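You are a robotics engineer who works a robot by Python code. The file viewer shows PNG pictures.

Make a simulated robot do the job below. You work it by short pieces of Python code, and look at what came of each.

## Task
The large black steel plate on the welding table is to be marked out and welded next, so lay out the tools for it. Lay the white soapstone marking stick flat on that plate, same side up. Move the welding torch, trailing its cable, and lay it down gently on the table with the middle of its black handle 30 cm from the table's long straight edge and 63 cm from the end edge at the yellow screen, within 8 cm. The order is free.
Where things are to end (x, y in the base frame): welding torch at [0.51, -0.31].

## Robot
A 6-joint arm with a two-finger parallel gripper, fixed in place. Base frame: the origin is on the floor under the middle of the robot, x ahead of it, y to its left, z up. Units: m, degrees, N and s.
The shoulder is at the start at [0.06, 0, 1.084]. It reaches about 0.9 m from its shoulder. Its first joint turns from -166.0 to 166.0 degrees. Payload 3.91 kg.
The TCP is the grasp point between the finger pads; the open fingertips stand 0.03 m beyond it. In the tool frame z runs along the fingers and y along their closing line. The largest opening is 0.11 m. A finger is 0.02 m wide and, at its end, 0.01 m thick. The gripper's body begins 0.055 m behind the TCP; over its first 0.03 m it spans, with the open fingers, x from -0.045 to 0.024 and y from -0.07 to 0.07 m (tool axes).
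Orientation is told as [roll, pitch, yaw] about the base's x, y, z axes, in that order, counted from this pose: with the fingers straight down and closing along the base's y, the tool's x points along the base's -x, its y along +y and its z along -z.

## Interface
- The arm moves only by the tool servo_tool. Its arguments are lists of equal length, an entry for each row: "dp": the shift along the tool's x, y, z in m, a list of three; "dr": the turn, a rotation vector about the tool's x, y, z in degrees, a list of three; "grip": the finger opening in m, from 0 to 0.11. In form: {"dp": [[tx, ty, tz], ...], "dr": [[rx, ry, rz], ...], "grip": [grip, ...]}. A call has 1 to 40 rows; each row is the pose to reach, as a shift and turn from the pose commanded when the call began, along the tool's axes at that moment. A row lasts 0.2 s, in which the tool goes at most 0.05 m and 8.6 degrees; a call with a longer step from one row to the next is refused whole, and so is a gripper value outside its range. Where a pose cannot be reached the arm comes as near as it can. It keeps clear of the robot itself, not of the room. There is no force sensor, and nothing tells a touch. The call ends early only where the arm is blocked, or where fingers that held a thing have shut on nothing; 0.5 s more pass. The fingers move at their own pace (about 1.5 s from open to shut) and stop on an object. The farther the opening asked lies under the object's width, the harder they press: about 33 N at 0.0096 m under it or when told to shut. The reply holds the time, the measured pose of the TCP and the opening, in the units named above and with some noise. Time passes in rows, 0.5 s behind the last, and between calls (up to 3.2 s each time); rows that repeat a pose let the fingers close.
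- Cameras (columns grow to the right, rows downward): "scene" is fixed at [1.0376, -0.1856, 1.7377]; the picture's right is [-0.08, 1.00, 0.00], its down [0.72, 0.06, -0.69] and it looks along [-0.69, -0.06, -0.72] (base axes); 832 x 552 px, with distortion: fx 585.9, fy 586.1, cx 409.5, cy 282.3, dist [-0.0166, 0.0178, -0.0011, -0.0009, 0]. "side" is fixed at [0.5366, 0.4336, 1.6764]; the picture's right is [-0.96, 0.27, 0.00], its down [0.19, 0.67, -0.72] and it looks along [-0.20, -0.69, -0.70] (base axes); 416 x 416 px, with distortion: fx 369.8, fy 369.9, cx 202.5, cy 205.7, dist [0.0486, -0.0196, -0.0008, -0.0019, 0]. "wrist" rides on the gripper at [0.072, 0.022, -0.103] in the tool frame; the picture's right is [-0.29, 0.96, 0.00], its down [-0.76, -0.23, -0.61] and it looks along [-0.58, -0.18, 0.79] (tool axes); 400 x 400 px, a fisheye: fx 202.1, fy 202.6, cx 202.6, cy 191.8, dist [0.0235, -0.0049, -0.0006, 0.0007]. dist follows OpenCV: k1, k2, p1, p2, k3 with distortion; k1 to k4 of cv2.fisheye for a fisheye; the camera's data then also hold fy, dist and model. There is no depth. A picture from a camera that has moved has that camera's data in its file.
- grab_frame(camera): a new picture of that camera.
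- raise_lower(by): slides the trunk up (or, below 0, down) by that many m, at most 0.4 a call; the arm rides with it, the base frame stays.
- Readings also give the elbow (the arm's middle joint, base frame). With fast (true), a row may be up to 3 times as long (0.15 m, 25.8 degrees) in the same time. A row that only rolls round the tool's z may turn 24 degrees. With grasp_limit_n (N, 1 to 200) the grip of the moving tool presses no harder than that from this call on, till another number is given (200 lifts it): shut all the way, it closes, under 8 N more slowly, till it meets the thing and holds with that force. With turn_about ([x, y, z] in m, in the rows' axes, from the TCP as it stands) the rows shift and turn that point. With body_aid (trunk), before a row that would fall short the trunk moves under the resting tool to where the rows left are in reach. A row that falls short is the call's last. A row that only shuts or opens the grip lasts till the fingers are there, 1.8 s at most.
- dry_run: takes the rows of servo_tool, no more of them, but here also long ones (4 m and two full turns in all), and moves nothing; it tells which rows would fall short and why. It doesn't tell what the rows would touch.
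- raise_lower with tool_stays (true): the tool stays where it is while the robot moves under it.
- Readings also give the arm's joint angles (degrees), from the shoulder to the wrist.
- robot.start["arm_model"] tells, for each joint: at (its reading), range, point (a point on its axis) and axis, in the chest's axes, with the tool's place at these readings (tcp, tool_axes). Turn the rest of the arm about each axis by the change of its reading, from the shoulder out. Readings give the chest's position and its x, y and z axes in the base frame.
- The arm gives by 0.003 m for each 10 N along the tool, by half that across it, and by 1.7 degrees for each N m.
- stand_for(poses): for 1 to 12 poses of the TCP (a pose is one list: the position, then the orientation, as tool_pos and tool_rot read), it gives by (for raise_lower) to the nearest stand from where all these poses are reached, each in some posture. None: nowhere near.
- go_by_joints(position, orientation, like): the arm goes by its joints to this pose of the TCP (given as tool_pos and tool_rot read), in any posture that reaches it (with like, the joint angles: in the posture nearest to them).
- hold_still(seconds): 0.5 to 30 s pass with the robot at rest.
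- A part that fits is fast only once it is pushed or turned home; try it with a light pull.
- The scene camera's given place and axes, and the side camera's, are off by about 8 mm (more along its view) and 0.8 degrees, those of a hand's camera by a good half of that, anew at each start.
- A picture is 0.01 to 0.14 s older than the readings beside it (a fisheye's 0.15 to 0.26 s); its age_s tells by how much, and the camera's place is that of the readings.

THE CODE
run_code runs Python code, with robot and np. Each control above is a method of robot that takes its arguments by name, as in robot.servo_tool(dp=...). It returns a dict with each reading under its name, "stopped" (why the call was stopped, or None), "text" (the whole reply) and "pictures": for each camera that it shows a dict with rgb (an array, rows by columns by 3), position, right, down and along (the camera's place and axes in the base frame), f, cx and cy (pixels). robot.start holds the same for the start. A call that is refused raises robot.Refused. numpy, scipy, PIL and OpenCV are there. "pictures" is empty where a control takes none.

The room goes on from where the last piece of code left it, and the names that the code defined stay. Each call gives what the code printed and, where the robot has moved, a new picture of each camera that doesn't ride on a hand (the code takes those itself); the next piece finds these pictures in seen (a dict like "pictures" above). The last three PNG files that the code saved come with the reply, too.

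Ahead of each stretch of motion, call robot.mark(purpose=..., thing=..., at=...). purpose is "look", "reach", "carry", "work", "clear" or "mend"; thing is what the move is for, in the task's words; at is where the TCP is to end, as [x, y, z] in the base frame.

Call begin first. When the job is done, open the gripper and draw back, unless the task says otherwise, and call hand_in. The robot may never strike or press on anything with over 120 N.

Request:
begin()

```text
The code runs in /workdir/runs/start0.
time: 0.0
tool_pos: [-0.0078, -0.326, 1.2206]
tool_rot: [0.0, 0.0, 0.1]
opening: 0.1097
joint angles: [101.8, 4.0, 0.0, 84.9, 0.0, 91.1, -101.8]
elbow: [0.0598, 0.0054, 1.4469]
trunk travel left (down, up): [-0.524, 0.066]
chest position: [0.0004, -0.0, 1.0843]
chest axes: [[1.0, 0.0002, 0.0004], [-0.0002, 1.0, 0.0001], [-0.0004, -0.0001, 1.0]]
at 0 s; pictures: scene, side
```

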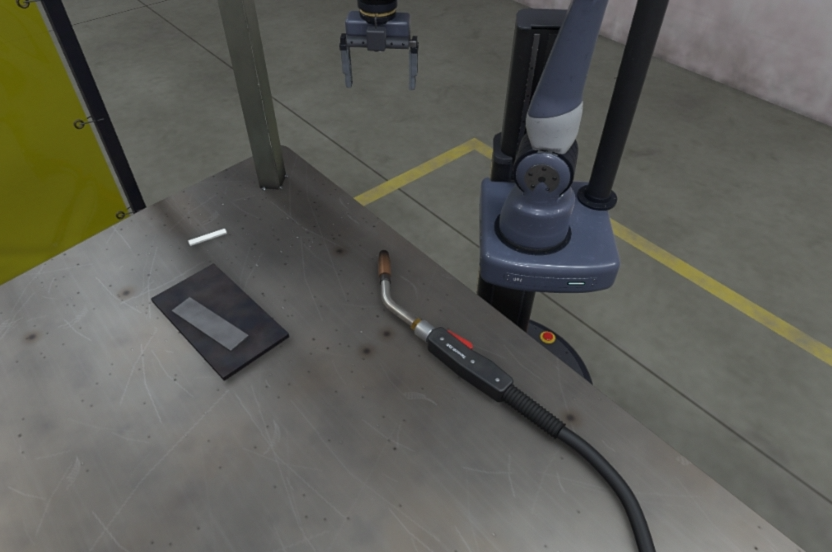

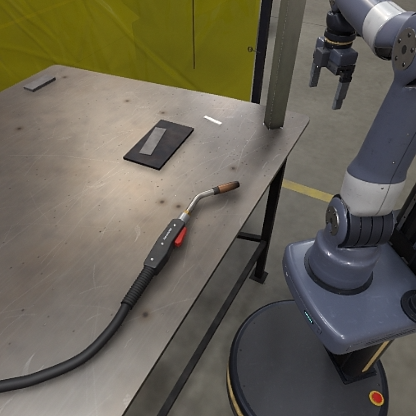

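```python
import pprint, cv2
from PIL import Image
s=robot.start
for k,v in s.items():
    if k!='pictures': print(k, v)
for c,p in s['pictures'].items():
    print(c,{k:(v if k!='rgb' else v.shape) for k,v in p.items()})
w=robot.grab_frame(camera='wrist')
print(w['text'])
p=w['pictures']['wrist']
print({k:(v if k!='rgb' else v.shape) for k,v in p.items()})
W0=p
S0=s['pictures']['scene'];D0=s['pictures']['side']
Image.fromarray(p['rgb']).resize((1000,1000),Image.LANCZOS).save('w.png')
Image.fromarray(S0['rgb']).resize((1664,1104),Image.LANCZOS).save('s.png')
Image.fromarray(D0['rgb']).resize((1248,1248),Image.LANCZOS).save('d.png')
```

```text
stopped None
text time: 0.0
tool_pos: [-0.0078, -0.326, 1.2206]
tool_rot: [0.0, 0.0, 0.1]
opening: 0.1097
joint angles: [101.8, 4.0, 0.0, 84.9, 0.0, 91.1, -101.8]
elbow: [0.0598, 0.0054, 1.4469]
trunk travel left (down, up): [-0.524, 0.066]
chest position: [0.0004, -0.0, 1.0843]
chest axes: [[1.0, 0.0002, 0.0004], [-0.0002, 1.0, 0.0001], [-0.0004, -0.0001, 1.0]]
time 0.0
tool_pos [-0.0078, -0.326, 1.2206]
tool_rot [0.0, 0.0, 0.1]
opening 0.1097
joint angles [101.8, 4.0, 0.0, 84.9, 0.0, 91.1, -101.8]
elbow [0.0598, 0.0054, 1.4469]
trunk travel left (down, up) [-0.524, 0.066]
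chest position [0.0004, -0.0, 1.0843]
chest axes [[1.0, 0.0002, 0.0004], [-0.0002, 1.0, 0.0001], [-0.0004, -0.0001, 1.0]]
arm_model {'at': [101.82, 4.02, 0.0, 84.89, 0.0, 91.09, -101.83], 'range': [[-164.0, 164.0], [-84.0, 118.0], [0.0, 0.0], [2.0, 152.0], [-164.0, 164.0], [-115.0, 115.0], [-172.0, 172.0]], 'point': [[0.0604, 0.0001, -0.1655], [0.0604, 0.0001, 0.0001], [0.0589, -0.0074, 0.1091], [0.0615, 0.0044, 0.3653], [0.0393, -0.1014, 0.3374], [-0.0074, -0.325, 0.3418], [-0.0075, -0.325, 0.2718]], 'axis': [[-0.0004, -0.0001, -1.0], [0.9788, -0.2048, -0.0004], [0.0, 0.0, 0.0], [0.9788, -0.2048, -0.0004], [-0.2048, -0.9786, 0.0192], [0.9788, -0.2048, -0.0005], [-0.0005, -0.0001, -1.0]], 'slides': [False, False, False, False, False, False, False], 'tcp': [-0.0075, -0.325, 0.1368], 'tool_axes': [[-1.0, -0.0002, 0.0005], [-0.0002, 1.0, -0.0001], [-0.0005, -0.0001, -1.0]]}
scene {'position': array([ 1.0376, -0.1856,  1.7377]), 'right': array([-0.0837,  0.9965,  0.    ]), 'down': array([ 0.7196,  0.0605, -0.6918]), 'along': array([-0.6894, -0.0579, -0.7221]), 'f': 585.9, 'cx': 409.5, 'cy': 282.3, 'fy': 586.1, 'dist': array([-0.0166,  0.0178, -0.0011, -0.0009,  0.    ]), 'model': 'radial', 'age_s': 0.045, 'rgb': (552, 832, 3)}
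wrist {'position': array([-0.0794, -0.303 ,  1.324 ]), 'right': array([ 2.891e-01,  9.573e-01, -7.000e-04]), 'down': array([ 0.7599, -0.229 ,  0.6084]), 'along': array([ 0.5823, -0.1764, -0.7936]), 'f': 202.1, 'cx': 202.6, 'cy': 191.8, 'fy': 202.6, 'dist': array([ 0.0235, -0.0049, -0.0006,  0.0007]), 'model': 'fisheye', 'age_s': 0.187, 'rgb': (400, 400, 3)}
side {'position': array([0.5366, 0.4336, 1.6764]), 'right': array([-0.9615,  0.2749,  0.    ]), 'down': array([ 0.1921,  0.6719, -0.7153]), 'along': array([-0.1966, -0.6877, -0.6988]), 'f': 369.8, 'cx': 202.5, 'cy': 205.7, 'fy': 369.9, 'dist': array([ 0.0486, -0.0196, -0.0008, -0.0019,  0.    ]), 'model': 'radial', 'age_s': 0.044, 'rgb': (416, 416, 3)}
taken
{'position': array([-0.0794, -0.303 ,  1.324 ]), 'right': array([ 2.891e-01,  9.573e-01, -7.000e-04]), 'down': array([ 0.7599, -0.229 ,  0.6084]), 'along': array([ 0.5823, -0.1764, -0.7936]), 'f': 202.1, 'cx': 202.6, 'cy': 191.8, 'fy': 202.6, 'dist': array([ 0.0235, -0.0049, -0.0006,  0.0007]), 'model': 'fisheye', 'age_s': 0.187, 'rgb': (400, 400, 3)}
at 0 s; pictures: w.png, s.png, d.png
```

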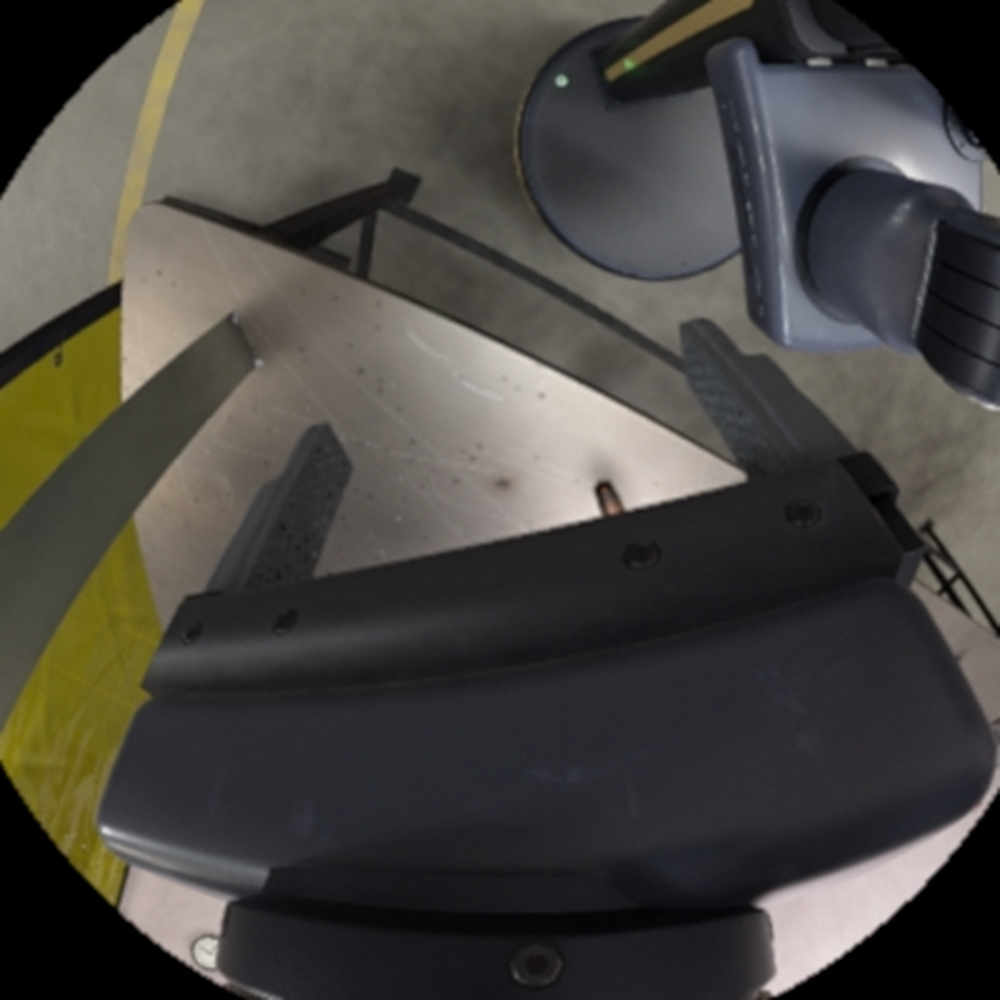

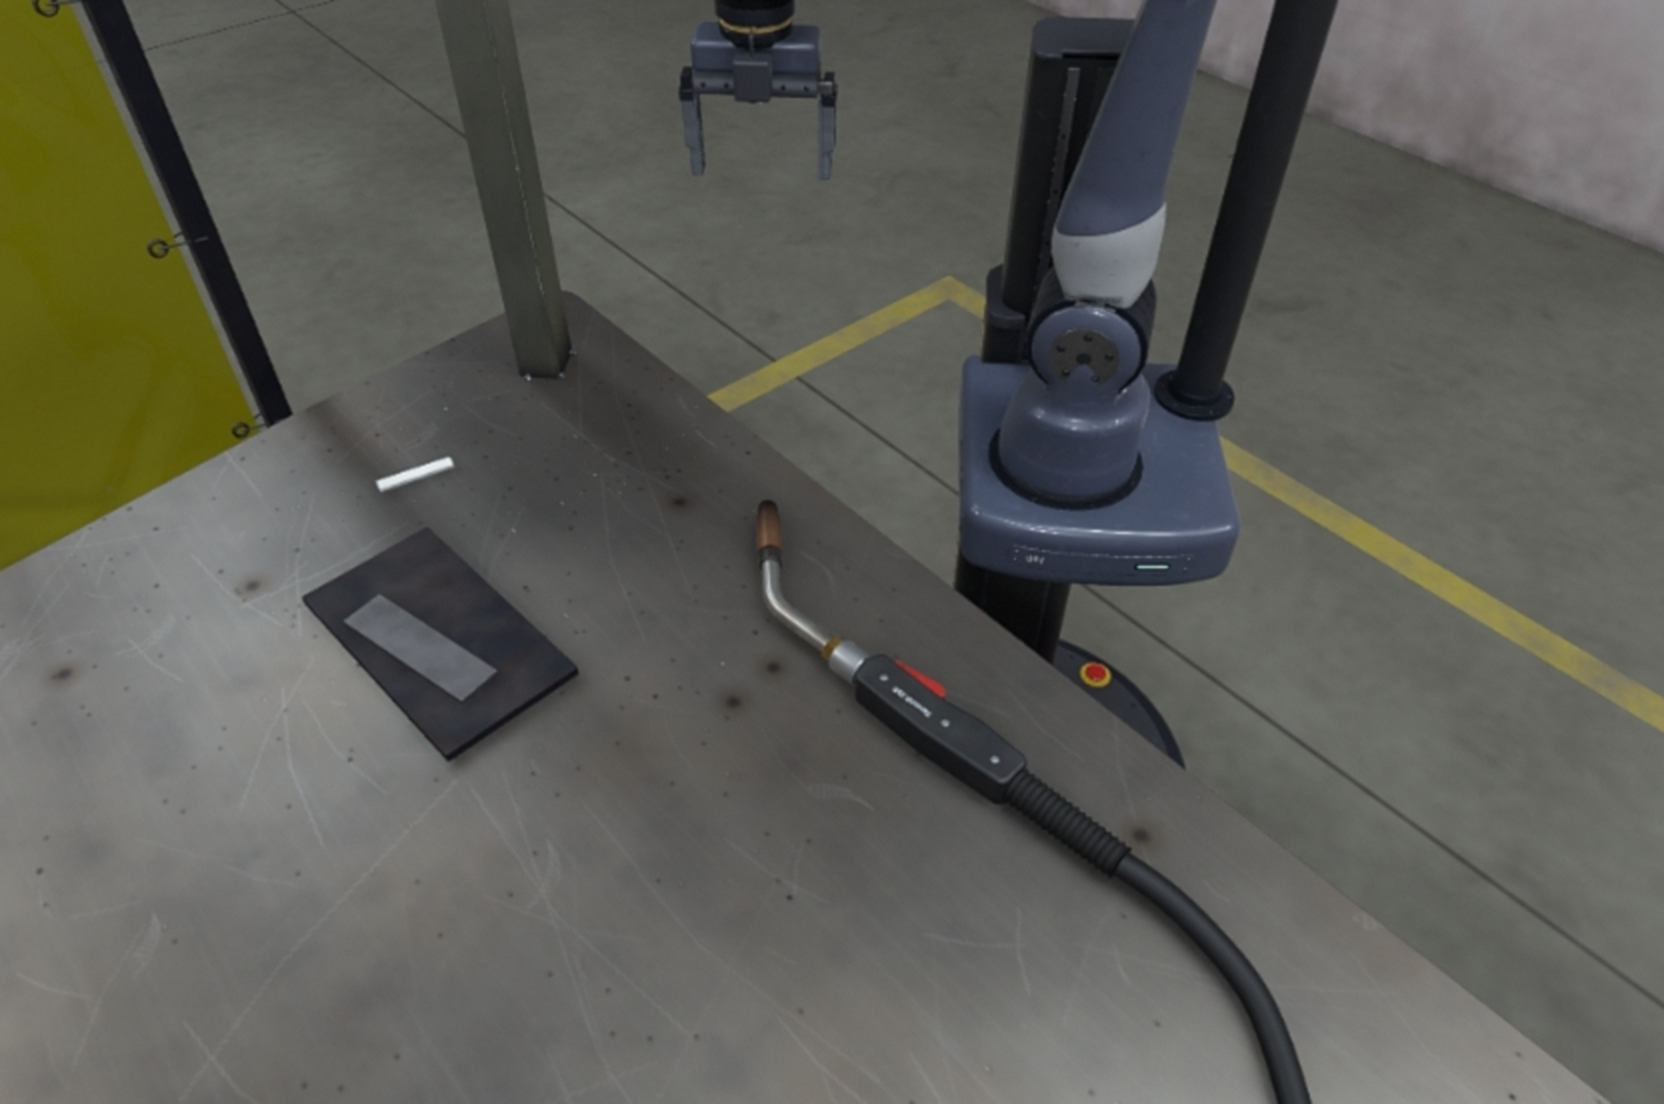

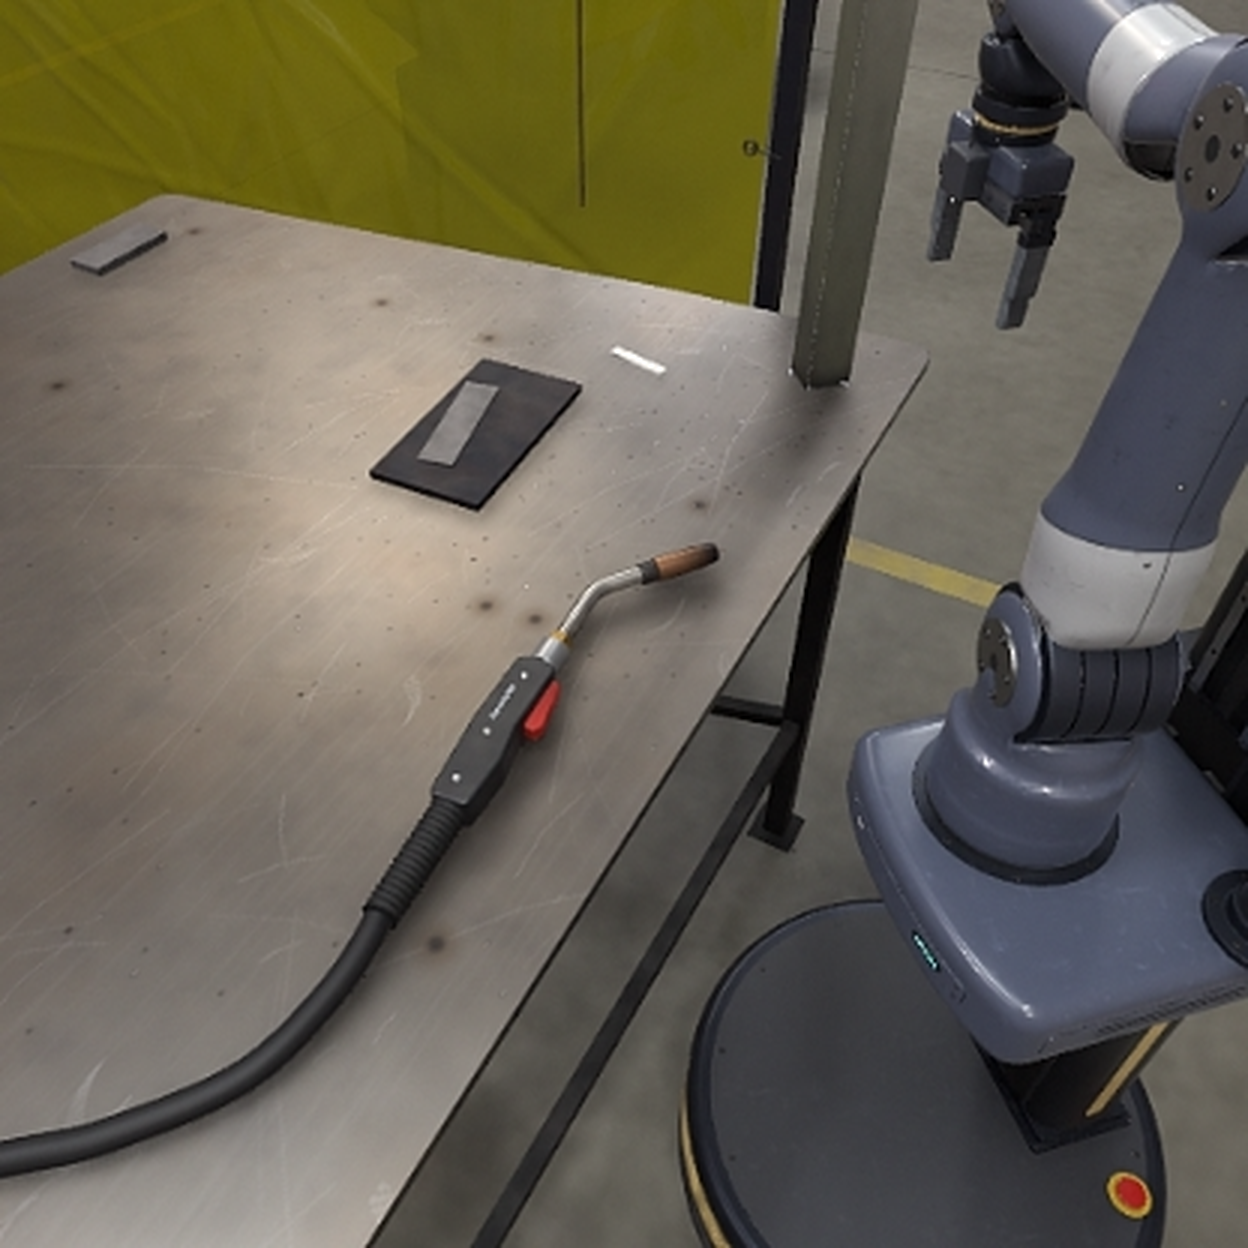

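```python
from scipy.spatial.transform import Rotation as Rot
from scipy.optimize import least_squares
from PIL import ImageDraw
def Kof(p): return np.array([[p['f'],0,p['cx']],[0,p['fy'],p['cy']],[0,0,1.]])
def Rof(p):
    R=np.array([p['right'],p['down'],p['along']]).T
    u,_,vt=np.linalg.svd(R); return u@vt
def ray(p,uv):
    uv=np.array(uv,float).reshape(1,1,2)
    if p['model']=='fisheye':
        x=(uv[0,0,0]-p['cx'])/p['f'];y=(uv[0,0,1]-p['cy'])/p['fy'];td=np.hypot(x,y);t=td;k=p['dist']
        for _ in range(30): t=td/(1+k[0]*t**2+k[1]*t**4+k[2]*t**6+k[3]*t**8)
        d=np.array([x/td*np.sin(t),y/td*np.sin(t),np.cos(t)])
    else:
        n=cv2.undistortPoints(uv,Kof(p),np.array(p['dist']))[0,0]; d=np.array([n[0],n[1],1])
    d=Rof(p)@d; return np.array(p['position']),d/np.linalg.norm(d)
def proj(p,X):
    X=np.atleast_2d(np.array(X,float)); Xc=(X-p['position'])@Rof(p)
    if p['model']=='fisheye':
        r=np.hypot(Xc[:,0],Xc[:,1]);t=np.arctan2(r,Xc[:,2]);k=p['dist']
        td=t*(1+k[0]*t**2+k[1]*t**4+k[2]*t**6+k[3]*t**8)
        return np.c_[p['cx']+p['f']*td*Xc[:,0]/r,p['cy']+p['fy']*td*Xc[:,1]/r]
    return cv2.projectPoints(Xc,np.zeros(3),np.zeros(3),Kof(p),np.array(p['dist']))[0][:,0]
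def onz(p,uv,z):
    o,d=ray(p,uv); return o+d*(z-o[2])/d[2]
def tri(*obs):
    A=np.zeros((3,3));b=np.zeros(3);rs=[ray(p,uv) for p,uv in obs]
    for o,d in rs:
        M=np.eye(3)-np.outer(d,d);A+=M;b+=M@o
    X=np.linalg.solve(A,b)
    return X,[float(np.linalg.norm(np.cross(X-o,d))) for o,d in rs]
def crop(p,box,sc,name,pts=None,gamma=1.0,step=10):
    rgb=p['rgb'] if isinstance(p,dict) else p
    rgb=(255*(rgb/255.)**gamma).astype(np.uint8)
    im=Image.fromarray(rgb).crop(box); im=im.resize((im.width*sc,im.height*sc),Image.BICUBIC)
    d=ImageDraw.Draw(im)
    for x in range((box[0]//step+1)*step,box[2],step):
        X=(x-box[0]+.5)*sc; d.line([(X,0),(X,8)],fill=(0,255,255)); d.text((X-8,10),str(x),fill=(0,255,255))
    for y in range((box[1]//step+1)*step,box[3],step):
        Y=(y-box[1]+.5)*sc; d.line([(0,Y),(8,Y)],fill=(0,255,255)); d.text((10,Y-5),str(y),fill=(0,255,255))
    if pts is not None:
        for u,v in pts:
            X=(u-box[0]+.5)*sc;Y=(v-box[1]+.5)*sc; d.ellipse([X-3,Y-3,X+3,Y+3],outline=(255,0,255))
    im.save(name)
def avg(cam,n=6):
    ps=[robot.grab_frame(camera=cam)['pictures'][cam] for _ in range(n)]
    q=dict(ps[-1]); q['rgb']=np.mean([x['rgb'] for x in ps],0).round().astype(np.uint8)
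    for k in ['position','right','down','along']: q[k]=np.mean([x[k] for x in ps],0)
    return q
np.set_printoptions(precision=4,suppress=True)
S0=avg('scene');D0=avg('side');W0=avg('wrist')
crop(S0,(140,210,310,390),6,'a.png',gamma=.7)
crop(D0,(110,100,240,180),9,'b.png',gamma=.8)
crop(S0,(360,235,590,450),5,'c.png',gamma=.7)
```

```text
at 0 s; pictures: a.png, b.png, c.png
```

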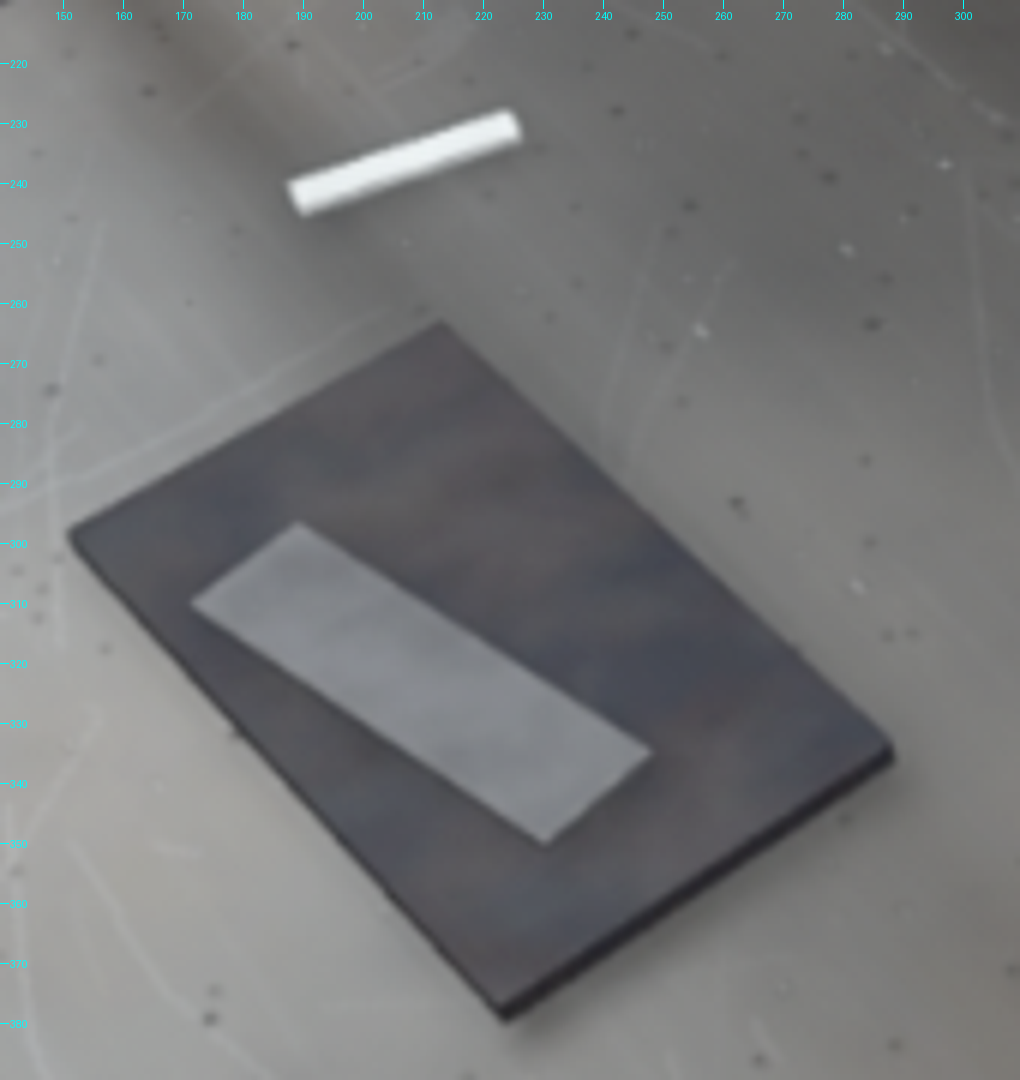

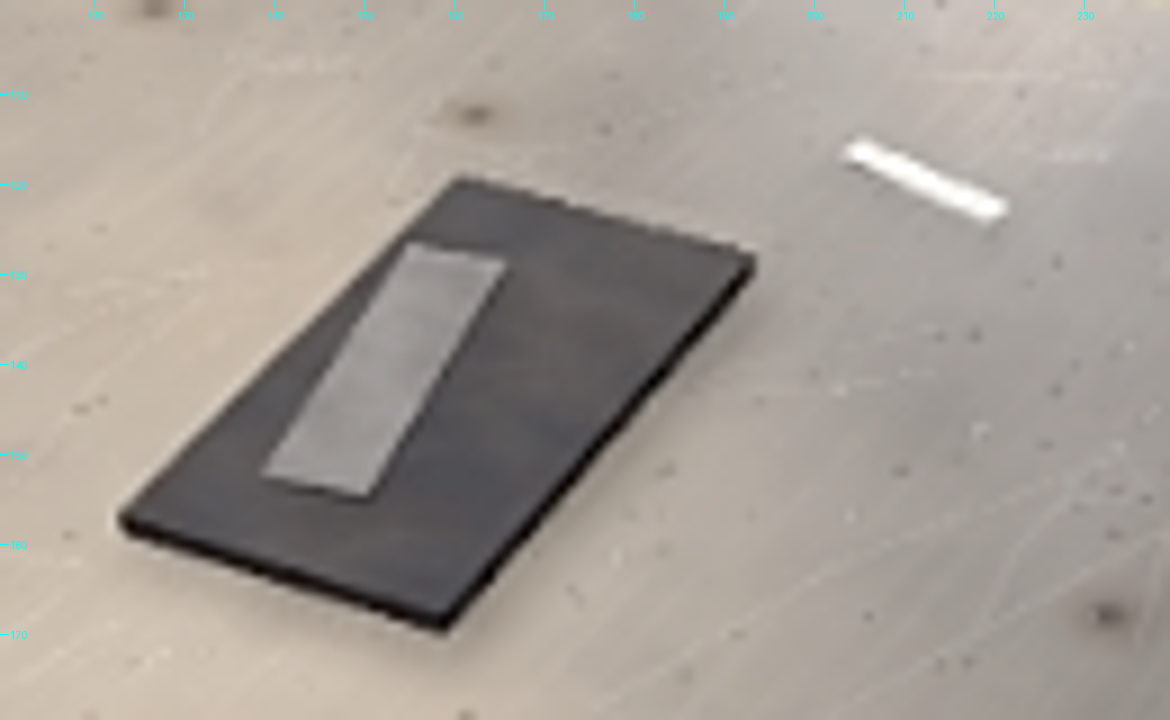

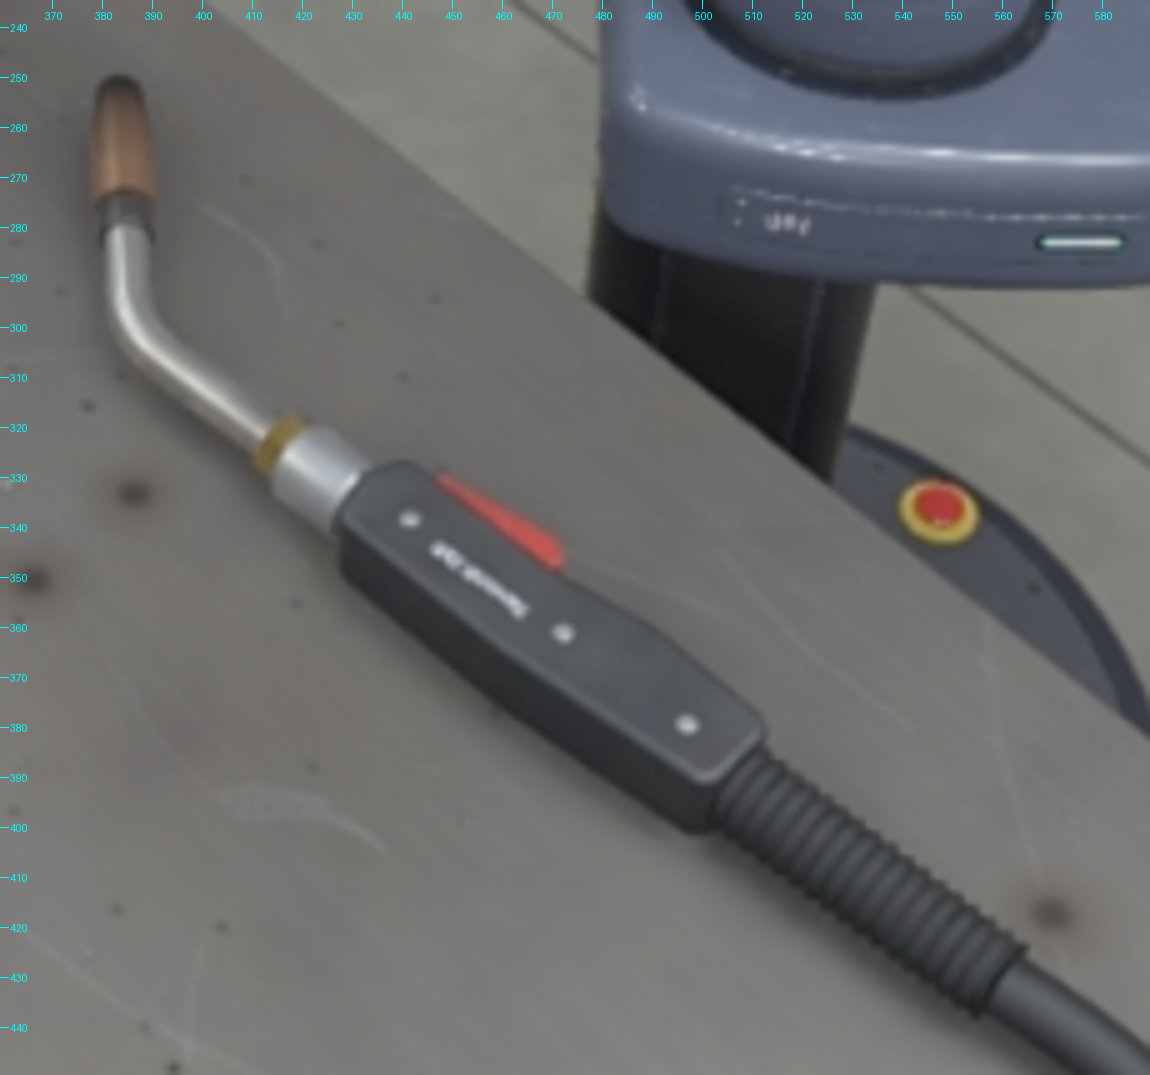

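```python
crop(D0,(105,160,255,330),7,'a.png',gamma=.8)
crop(D0,(295,25,370,120),11,'b.png',gamma=.7)
crop(S0,(325,0,435,100),10,'c.png',gamma=.7)
```

```text
at 0 s; pictures: a.png, b.png, c.png
```

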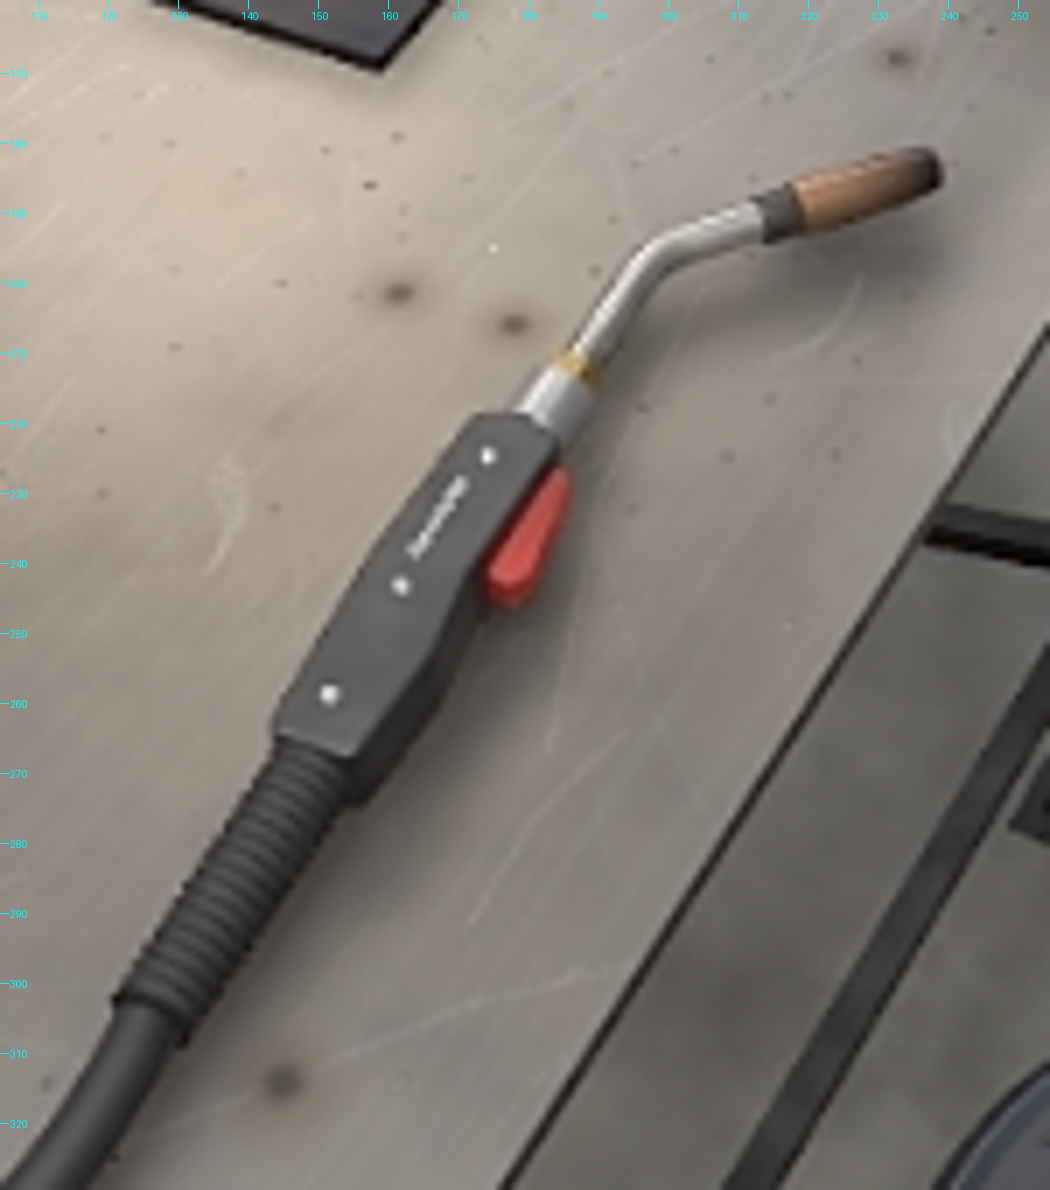

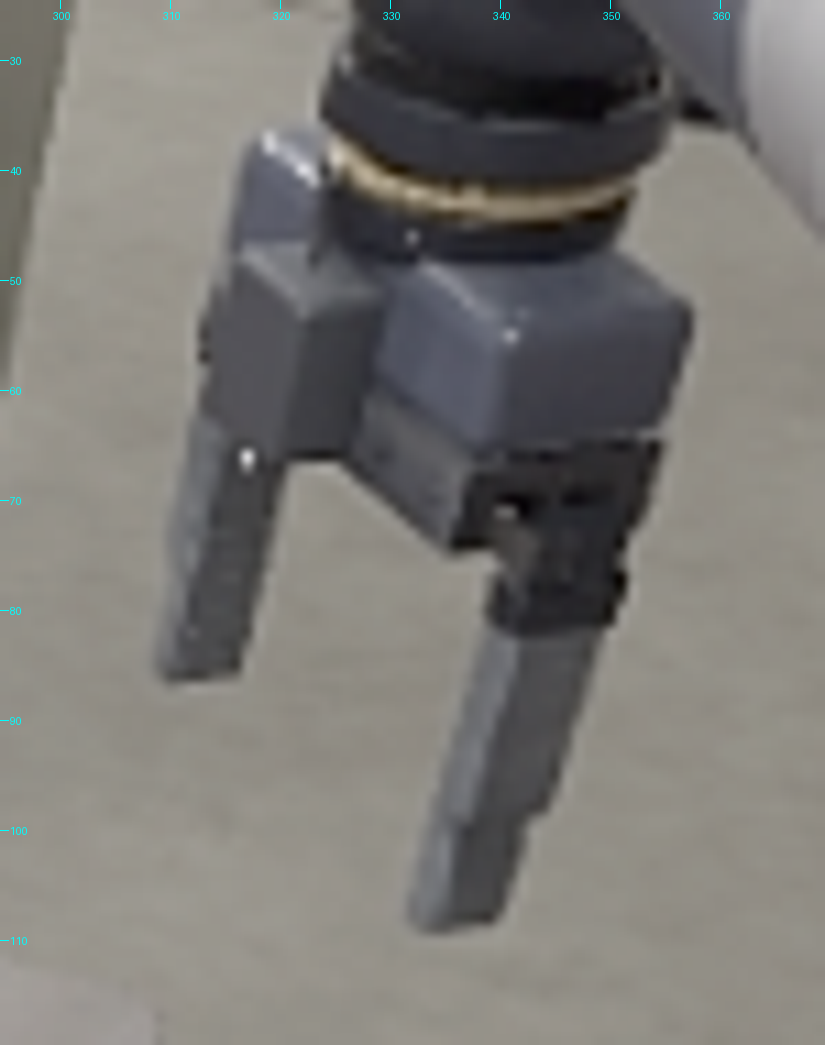

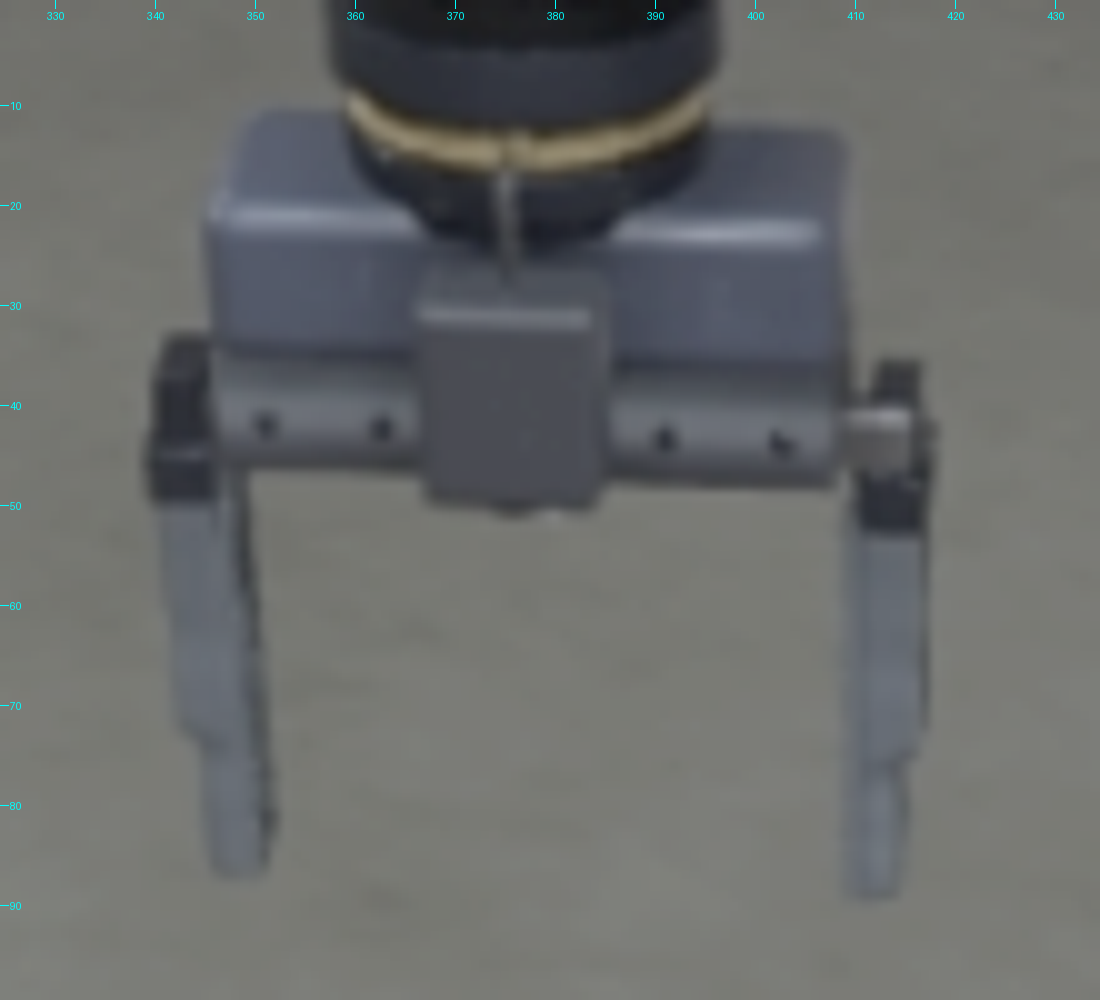

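```python
crop(W0,(40,60,330,250),5,'a.png',gamma=1.0)
crop(S0,(230,130,400,290),7,'b.png',gamma=.6)
crop(D0,(200,100,320,200),10,'c.png',gamma=.8)
```

```text
at 0 s; pictures: a.png, b.png, c.png
```

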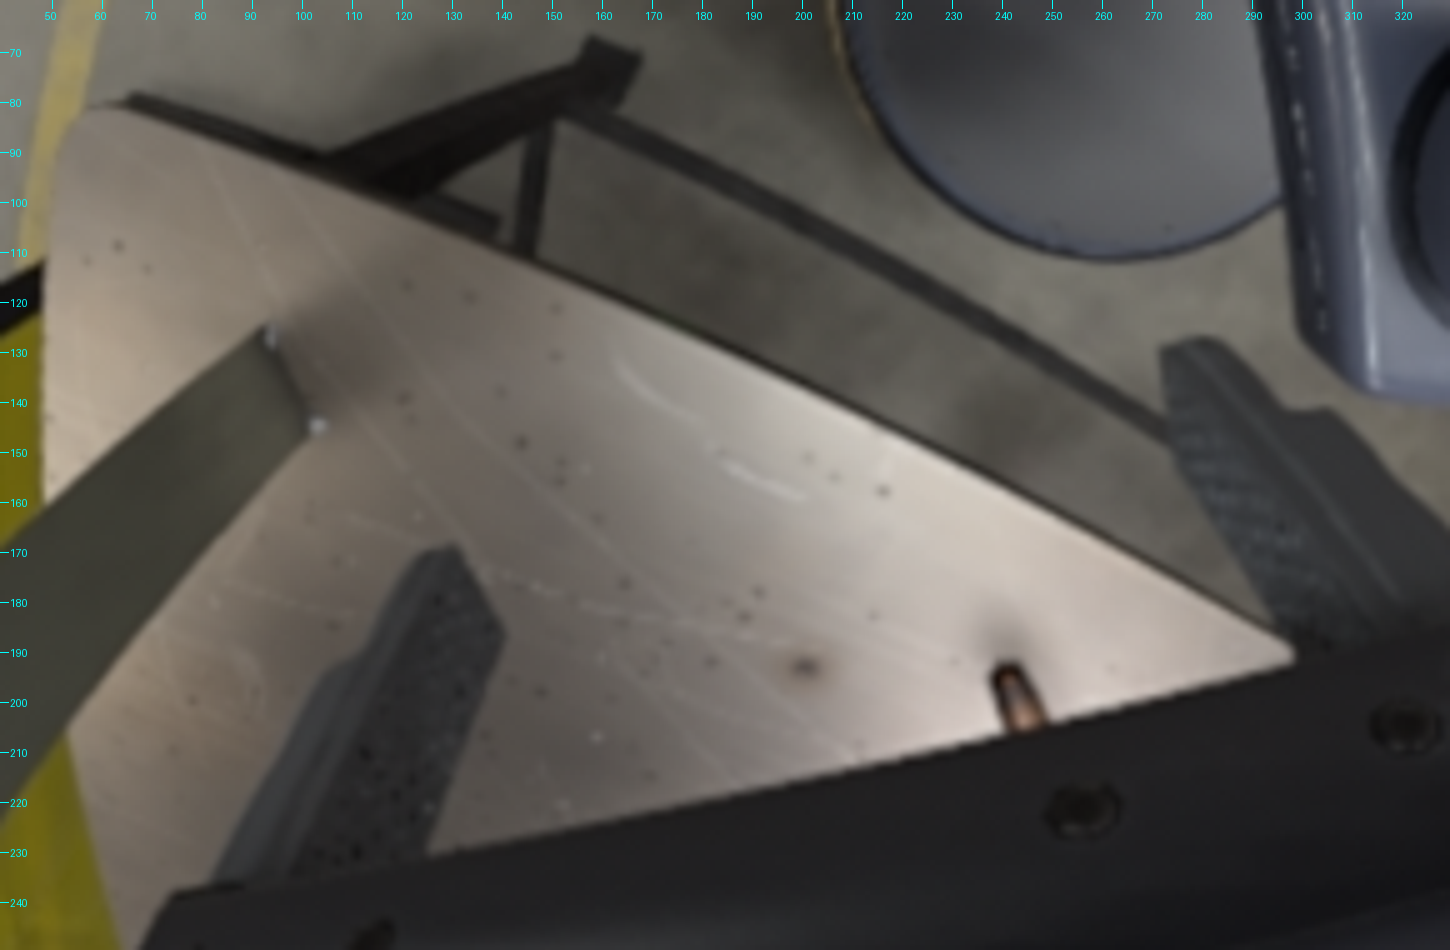

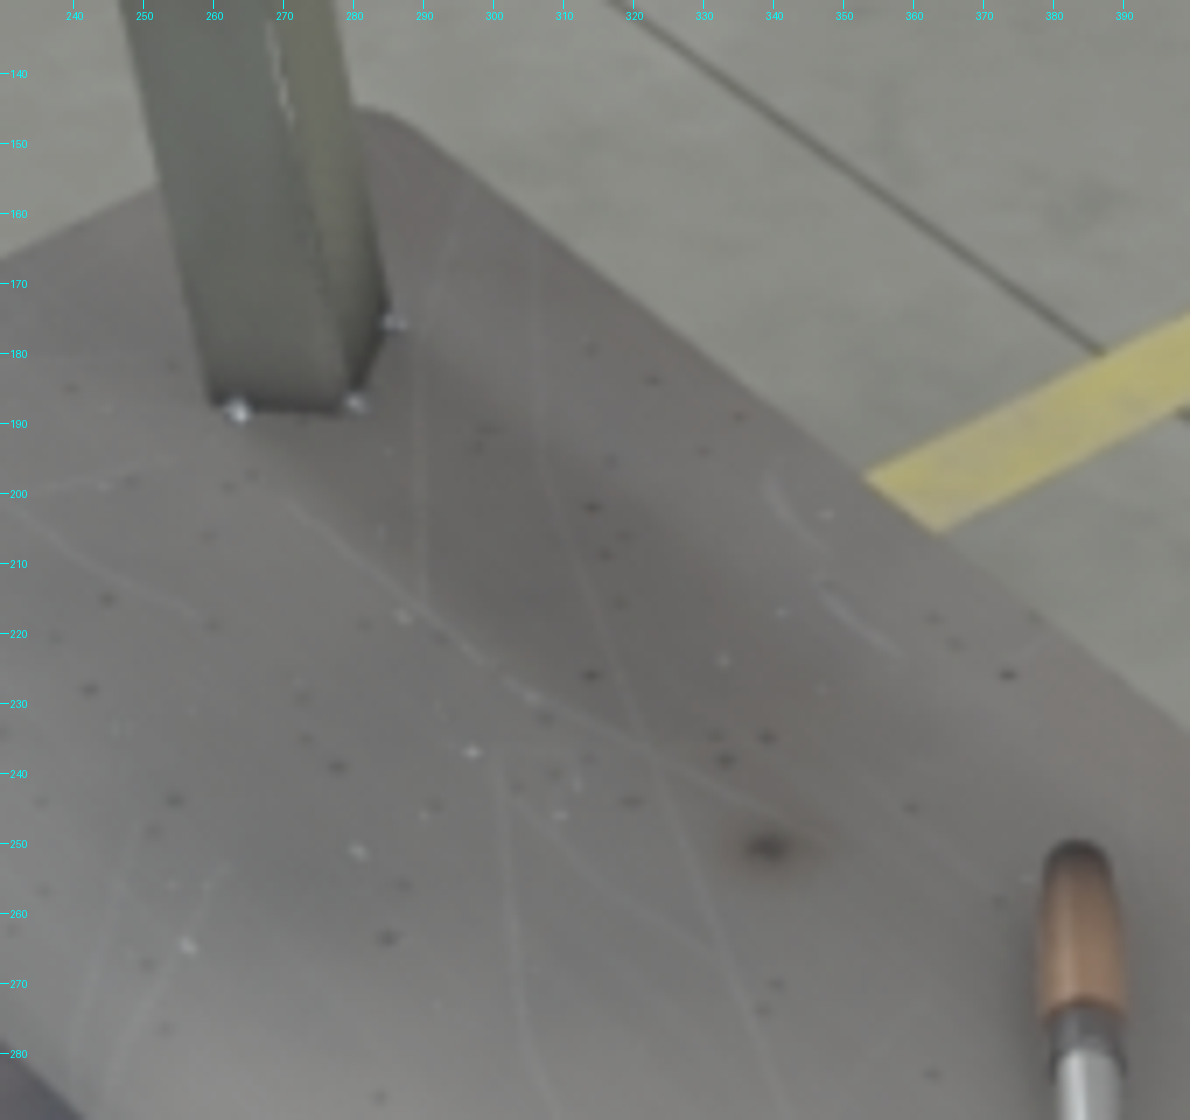

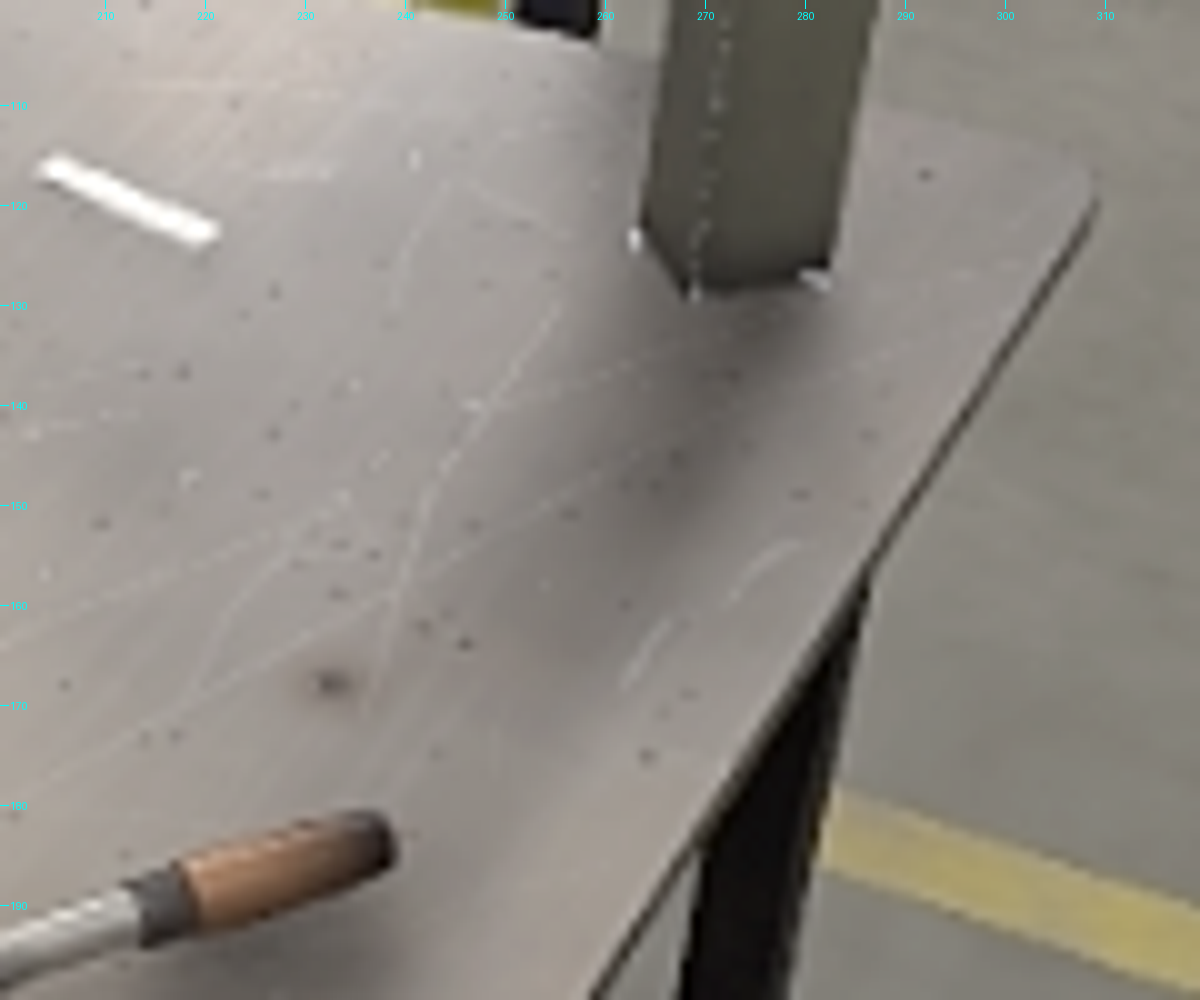

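```python
R0=np.diag([-1.,1,-1])
def Rtool(rpy): return Rot.from_euler('xyz',rpy,degrees=True).as_matrix()@R0
views={'S':(S0,None),'D':(D0,None),'W0':(W0,(np.array(s['tool_pos']),Rtool(s['tool_rot'])))}
PT={ # name:(group, obs)
'T1':('t',dict(S=(339.1,250.5),D=(232.6,167.8),W0=(200.5,192.7))),
'T2':('t',dict(S=(373.5,225.9),D=(264.2,175.0),W0=(216.1,157.7))),
'T3':('t',dict(S=(339.1,234.9),D=(246,163.8),W0=(191.3,177.9))),
'T4':('t',dict(S=(333.2,238.2),D=(241.8,162.2),W0=(188.5,182.7))),
'T5':('t',dict(S=(314.1,201.9),D=(267.2,145.4),W0=(143.7,147.9))),
'T6':('t',dict(S=(313.9,226.1),D=(246.9,152.1),W0=(164.7,175.9))),
'T7':('t',dict(S=(386.1,333.3),D=(177.9,205.8))),
'T8':('t',dict(S=(366.1,350.5),D=(161.5,201.4))),
'T9':('t',dict(S=(569.9,417.3),D=(144.9,314.2))),
'T10':('t',dict(S=(125.3,292.3),D=(162.4,112.2))),
'T11':('t',dict(S=(31,336.7),D=(126.5,100.3))),
'T12':('t',dict(S=(256.4,264.5),D=(218.5,147.2))),
'T13':('t',dict(S=(394.2,448.2),D=(118.9,220.9))),
'P1':('p',dict(S=(213,262.7),D=(193.6,127.9))),
'P2':('p',dict(S=(150.7,298.3),D=(160.6,119))),
'P3':('p',dict(S=(223.3,377),D=(122.7,156.5))),
'P4':('p',dict(S=(288.3,333.2),D=(158.7,168.1))),
'G1':('g',dict(S=(189.2,296.5),D=(165.9,128.4))),
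'G2':('g',dict(S=(171.2,309.8),D=(154.8,126.3))),
'G3':('g',dict(S=(230.5,350.3),D=(138.5,152.2))),
'G4':('g',dict(S=(248.5,334.8),D=(150.5,154.5))),
'H1':('h',dict(S=(441.5,338.3),D=(174.2,224.5))),
'H2':('h',dict(S=(472.1,361.1),D=(161.8,243.1))),
'H3':('h',dict(S=(496.9,379.3),D=(151.5,258.5))),
'K':('k',dict(S=(207,236.4),D=(212.3,119.5))),
'Estop':('e',dict(S=(547.3,335.7),D=(376.7,397.5))),
}
tp=np.array(s['tool_pos']);tR=Rtool(s['tool_rot'])
FIX=[('S',tp+tR@[-.007,-.06,.03],(348.3,87.3),1.2),('S',tp+tR@[-.007,.06,.03],(411.7,89.3),1.2),
     ('D',tp+tR@[0,.064,.03],(336.5,108.9),1.0),('D',tp+tR@[0,-.055,.03],(313.1,86.5),1.0)]
for v,X,uv,_ in FIX: print(v,proj(views[v][0],X),uv)
def corr(name,x,views=views):
    p,t=views[name]
    return corrp(p,{'S':x[0:6],'D':x[6:12]}.get(name,x[12:18]))
def corrp(p,c):
    q=dict(p);R=Rof(p)
    q['position']=np.array(p['position'])+R@c[:3]
    R=R@Rot.from_rotvec(c[3:6]).as_matrix()
    q['right'],q['down'],q['along']=R.T
    return q
def BA(verbose=True):
    names=list(PT);groups=sorted({g for g,_ in PT.values()})
    X0={}
    for n in names:
        ob=PT[n][1]
        X0[n]=tri(*[(views[v][0],uv) for v,uv in ob.items()])[0]
    z0=[np.median([X0[n][2] for n in names if PT[n][0]==g]) for g in groups]
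    x0=np.r_[np.zeros(18),z0,np.ravel([X0[n][:2] for n in names])]
    ng=len(groups)
    gi=np.array([groups.index(PT[n][0]) for n in names])
    byv={v:([i for i,n in enumerate(names) if v in PT[n][1]],np.array([PT[n][1][v] for n in names if v in PT[n][1]])) for v in views}
    a=np.radians(.8)/1.5
    sig=np.r_[.005,.005,.009,a,a,a,.005,.005,.009,a,a,a,.003,.003,.004,a*.6,a*.6,a*.6]
    def pts(x): return np.c_[x[18+ng:].reshape(-1,2),x[18:18+ng][gi]]
    def f(x):
        P=pts(x);r=[x[:18]/sig];C={v:corr(v,x) for v in views}
        for v,(ii,uv) in byv.items():
            if len(ii): r.append(((proj(C[v],P[ii])-uv)/.4).ravel())
        for v,X,uv,sg in FIX: r.append(((proj(C[v],X)-uv)/sg).ravel())
        return np.concatenate(r)
    o=least_squares(f,x0,loss='soft_l1',f_scale=2,x_scale=.01)
    cov=np.linalg.inv(o.jac.T@o.jac);sd=np.sqrt(np.diag(cov))
    P=dict(zip(names,pts(o.x)));C={v:corr(v,o.x) for v in views}
    print('cams',o.x[:18].reshape(3,6)*[1000,1000,1000,57.3,57.3,57.3]);print(dict(zip(groups,zip(o.x[18:18+ng].round(4),sd[18:18+ng].round(4)))))
    print('rms',np.sqrt(np.mean(o.fun[18:]**2)))
    if verbose:
        for n in names: print(n,P[n],{v:(proj(C[v],P[n])[0]-uv).round(1) for v,uv in PT[n][1].items()})
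        for v,X,uv,sg in FIX: print(v,proj(C[v],X)-uv)
    return o.x,P,C
xb,P,C=BA()
```

```text
S [[350.6189  83.5733]] (348.3, 87.3)
S [[413.0214  86.1079]] (411.7, 89.3)
D [[336.2275 115.1966]] (336.5, 108.9)
D [[313.1769  92.9662]] (313.1, 86.5)
cams [[-1.1321 -2.1594  2.0771  0.1853  0.1969  0.1047]
 [ 0.8699  3.1522 -0.6885 -0.7604  0.0845 -0.2173]
 [ 0.0773  1.1568 -0.4221 -0.1293  0.0044  0.0253]]
{'e': (np.float64(0.2511), np.float64(0.0103)), 'g': (np.float64(0.9637), np.float64(0.0026)), 'h': (np.float64(0.9825), np.float64(0.0024)), 'k': (np.float64(0.9524), np.float64(0.0031)), 'p': (np.float64(0.9578), np.float64(0.0026)), 't': (np.float64(0.9482), np.float64(0.0024))}
rms 5.829964803695738
T1 [ 0.2005 -0.3927  0.9482] {'S': array([-0.1,  0.1]), 'D': array([0.3, 0.1]), 'W0': array([0.1, 0.1])}
T2 [ 0.1208 -0.334   0.9482] {'S': array([-0.1,  0. ]), 'D': array([0. , 0.2]), 'W0': array([-0., -0.])}
T3 [ 0.1543 -0.4001  0.9482] {'S': array([-0.1,  0. ]), 'D': array([0.1, 0.1]), 'W0': array([0., 0.])}
T4 [ 0.1648 -0.4105  0.9482] {'S': array([-0.1, -0.1]), 'D': array([-0. ,  0.2]), 'W0': array([0., 0.])}
T5 [ 0.0528 -0.4715  0.9482] {'S': array([-0.2,  0.1]), 'D': array([0.1, 0.1]), 'W0': array([ 0.1, -0. ])}
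T6 [ 0.1312 -0.456   0.9482] {'S': array([ 0.1, -0. ]), 'D': array([-0.2,  0.1]), 'W0': array([-0.1, -0. ])}
T7 [ 0.4013 -0.2774  0.9482] {'S': array([-0. ,  0.1]), 'D': array([ 0.2, -0. ])}
T8 [ 0.4411 -0.3069  0.9482] {'S': array([0. , 0.2]), 'D': array([ 0.3, -0.1])}
T9 [0.5433 0.0219 0.9482] {'S': array([0.1, 0.2]), 'D': array([ 0.2, -0.2])}
T10 [ 0.3445 -0.7667  0.9482] {'S': array([-0. ,  0.1]), 'D': array([ 0.2, -0. ])}
T11 [ 0.4591 -0.885   0.9482] {'S': array([-0. ,  0.1]), 'D': array([0.3, 0.1])}
T12 [ 0.2511 -0.5443  0.9482] {'S': array([ 0.5, -0.4]), 'D': array([-14.9,  -4.6])}
T13 [ 0.6141 -0.2427  0.9482] {'S': array([-0.3, -1.1]), 'D': array([-18.2,   9.7])}
P1 [ 0.264  -0.6244  0.9578] {'S': array([0.1, 0.1]), 'D': array([ 0. , -0.3])}
P2 [ 0.3631 -0.708   0.9578] {'S': array([-0., -0.]), 'D': array([-0.,  0.])}
P3 [ 0.5195 -0.5264  0.9578] {'S': array([-0. ,  0.1]), 'D': array([0.2, 0.1])}
P4 [ 0.4223 -0.4425  0.9578] {'S': array([0.1, 0.1]), 'D': array([ 0. , -0.3])}
G1 [ 0.3584 -0.6367  0.9637] {'S': array([0., 0.]), 'D': array([ 0. , -0.1])}
G2 [ 0.3921 -0.6576  0.9637] {'S': array([-0.1,  0.1]), 'D': array([0.2, 0.2])}
G3 [ 0.4701 -0.5279  0.9637] {'S': array([-0. , -0.1]), 'D': array([-0.2,  0.1])}
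G4 [ 0.4356 -0.5069  0.9637] {'S': array([ 0. , -0.1]), 'D': array([-0.1, -0.1])}
H1 [ 0.4319 -0.1817  0.9825] {'S': array([0. , 0.1]), 'D': array([ 0.1, -0.1])}
H2 [ 0.4738 -0.1313  0.9825] {'S': array([0., 0.]), 'D': array([ 0. , -0.1])}
H3 [ 0.5056 -0.0929  0.9825] {'S': array([0. , 0.1]), 'D': array([ 0.1, -0.1])}
K [ 0.1849 -0.6635  0.9524] {'S': array([-0. , -0.1]), 'D': array([-0.1,  0.2])}
Estop [-0.1904  0.1654  0.2511] {'S': array([0., 0.]), 'D': array([ 0., -0.])}
S [[ 0.474  -0.8228]]
S [[-0.4447 -0.3277]]
D [[-0.4997  0.3564]]
D [[0.0213 0.3661]]
at 0 s; pictures: none, as the robot has not moved
```

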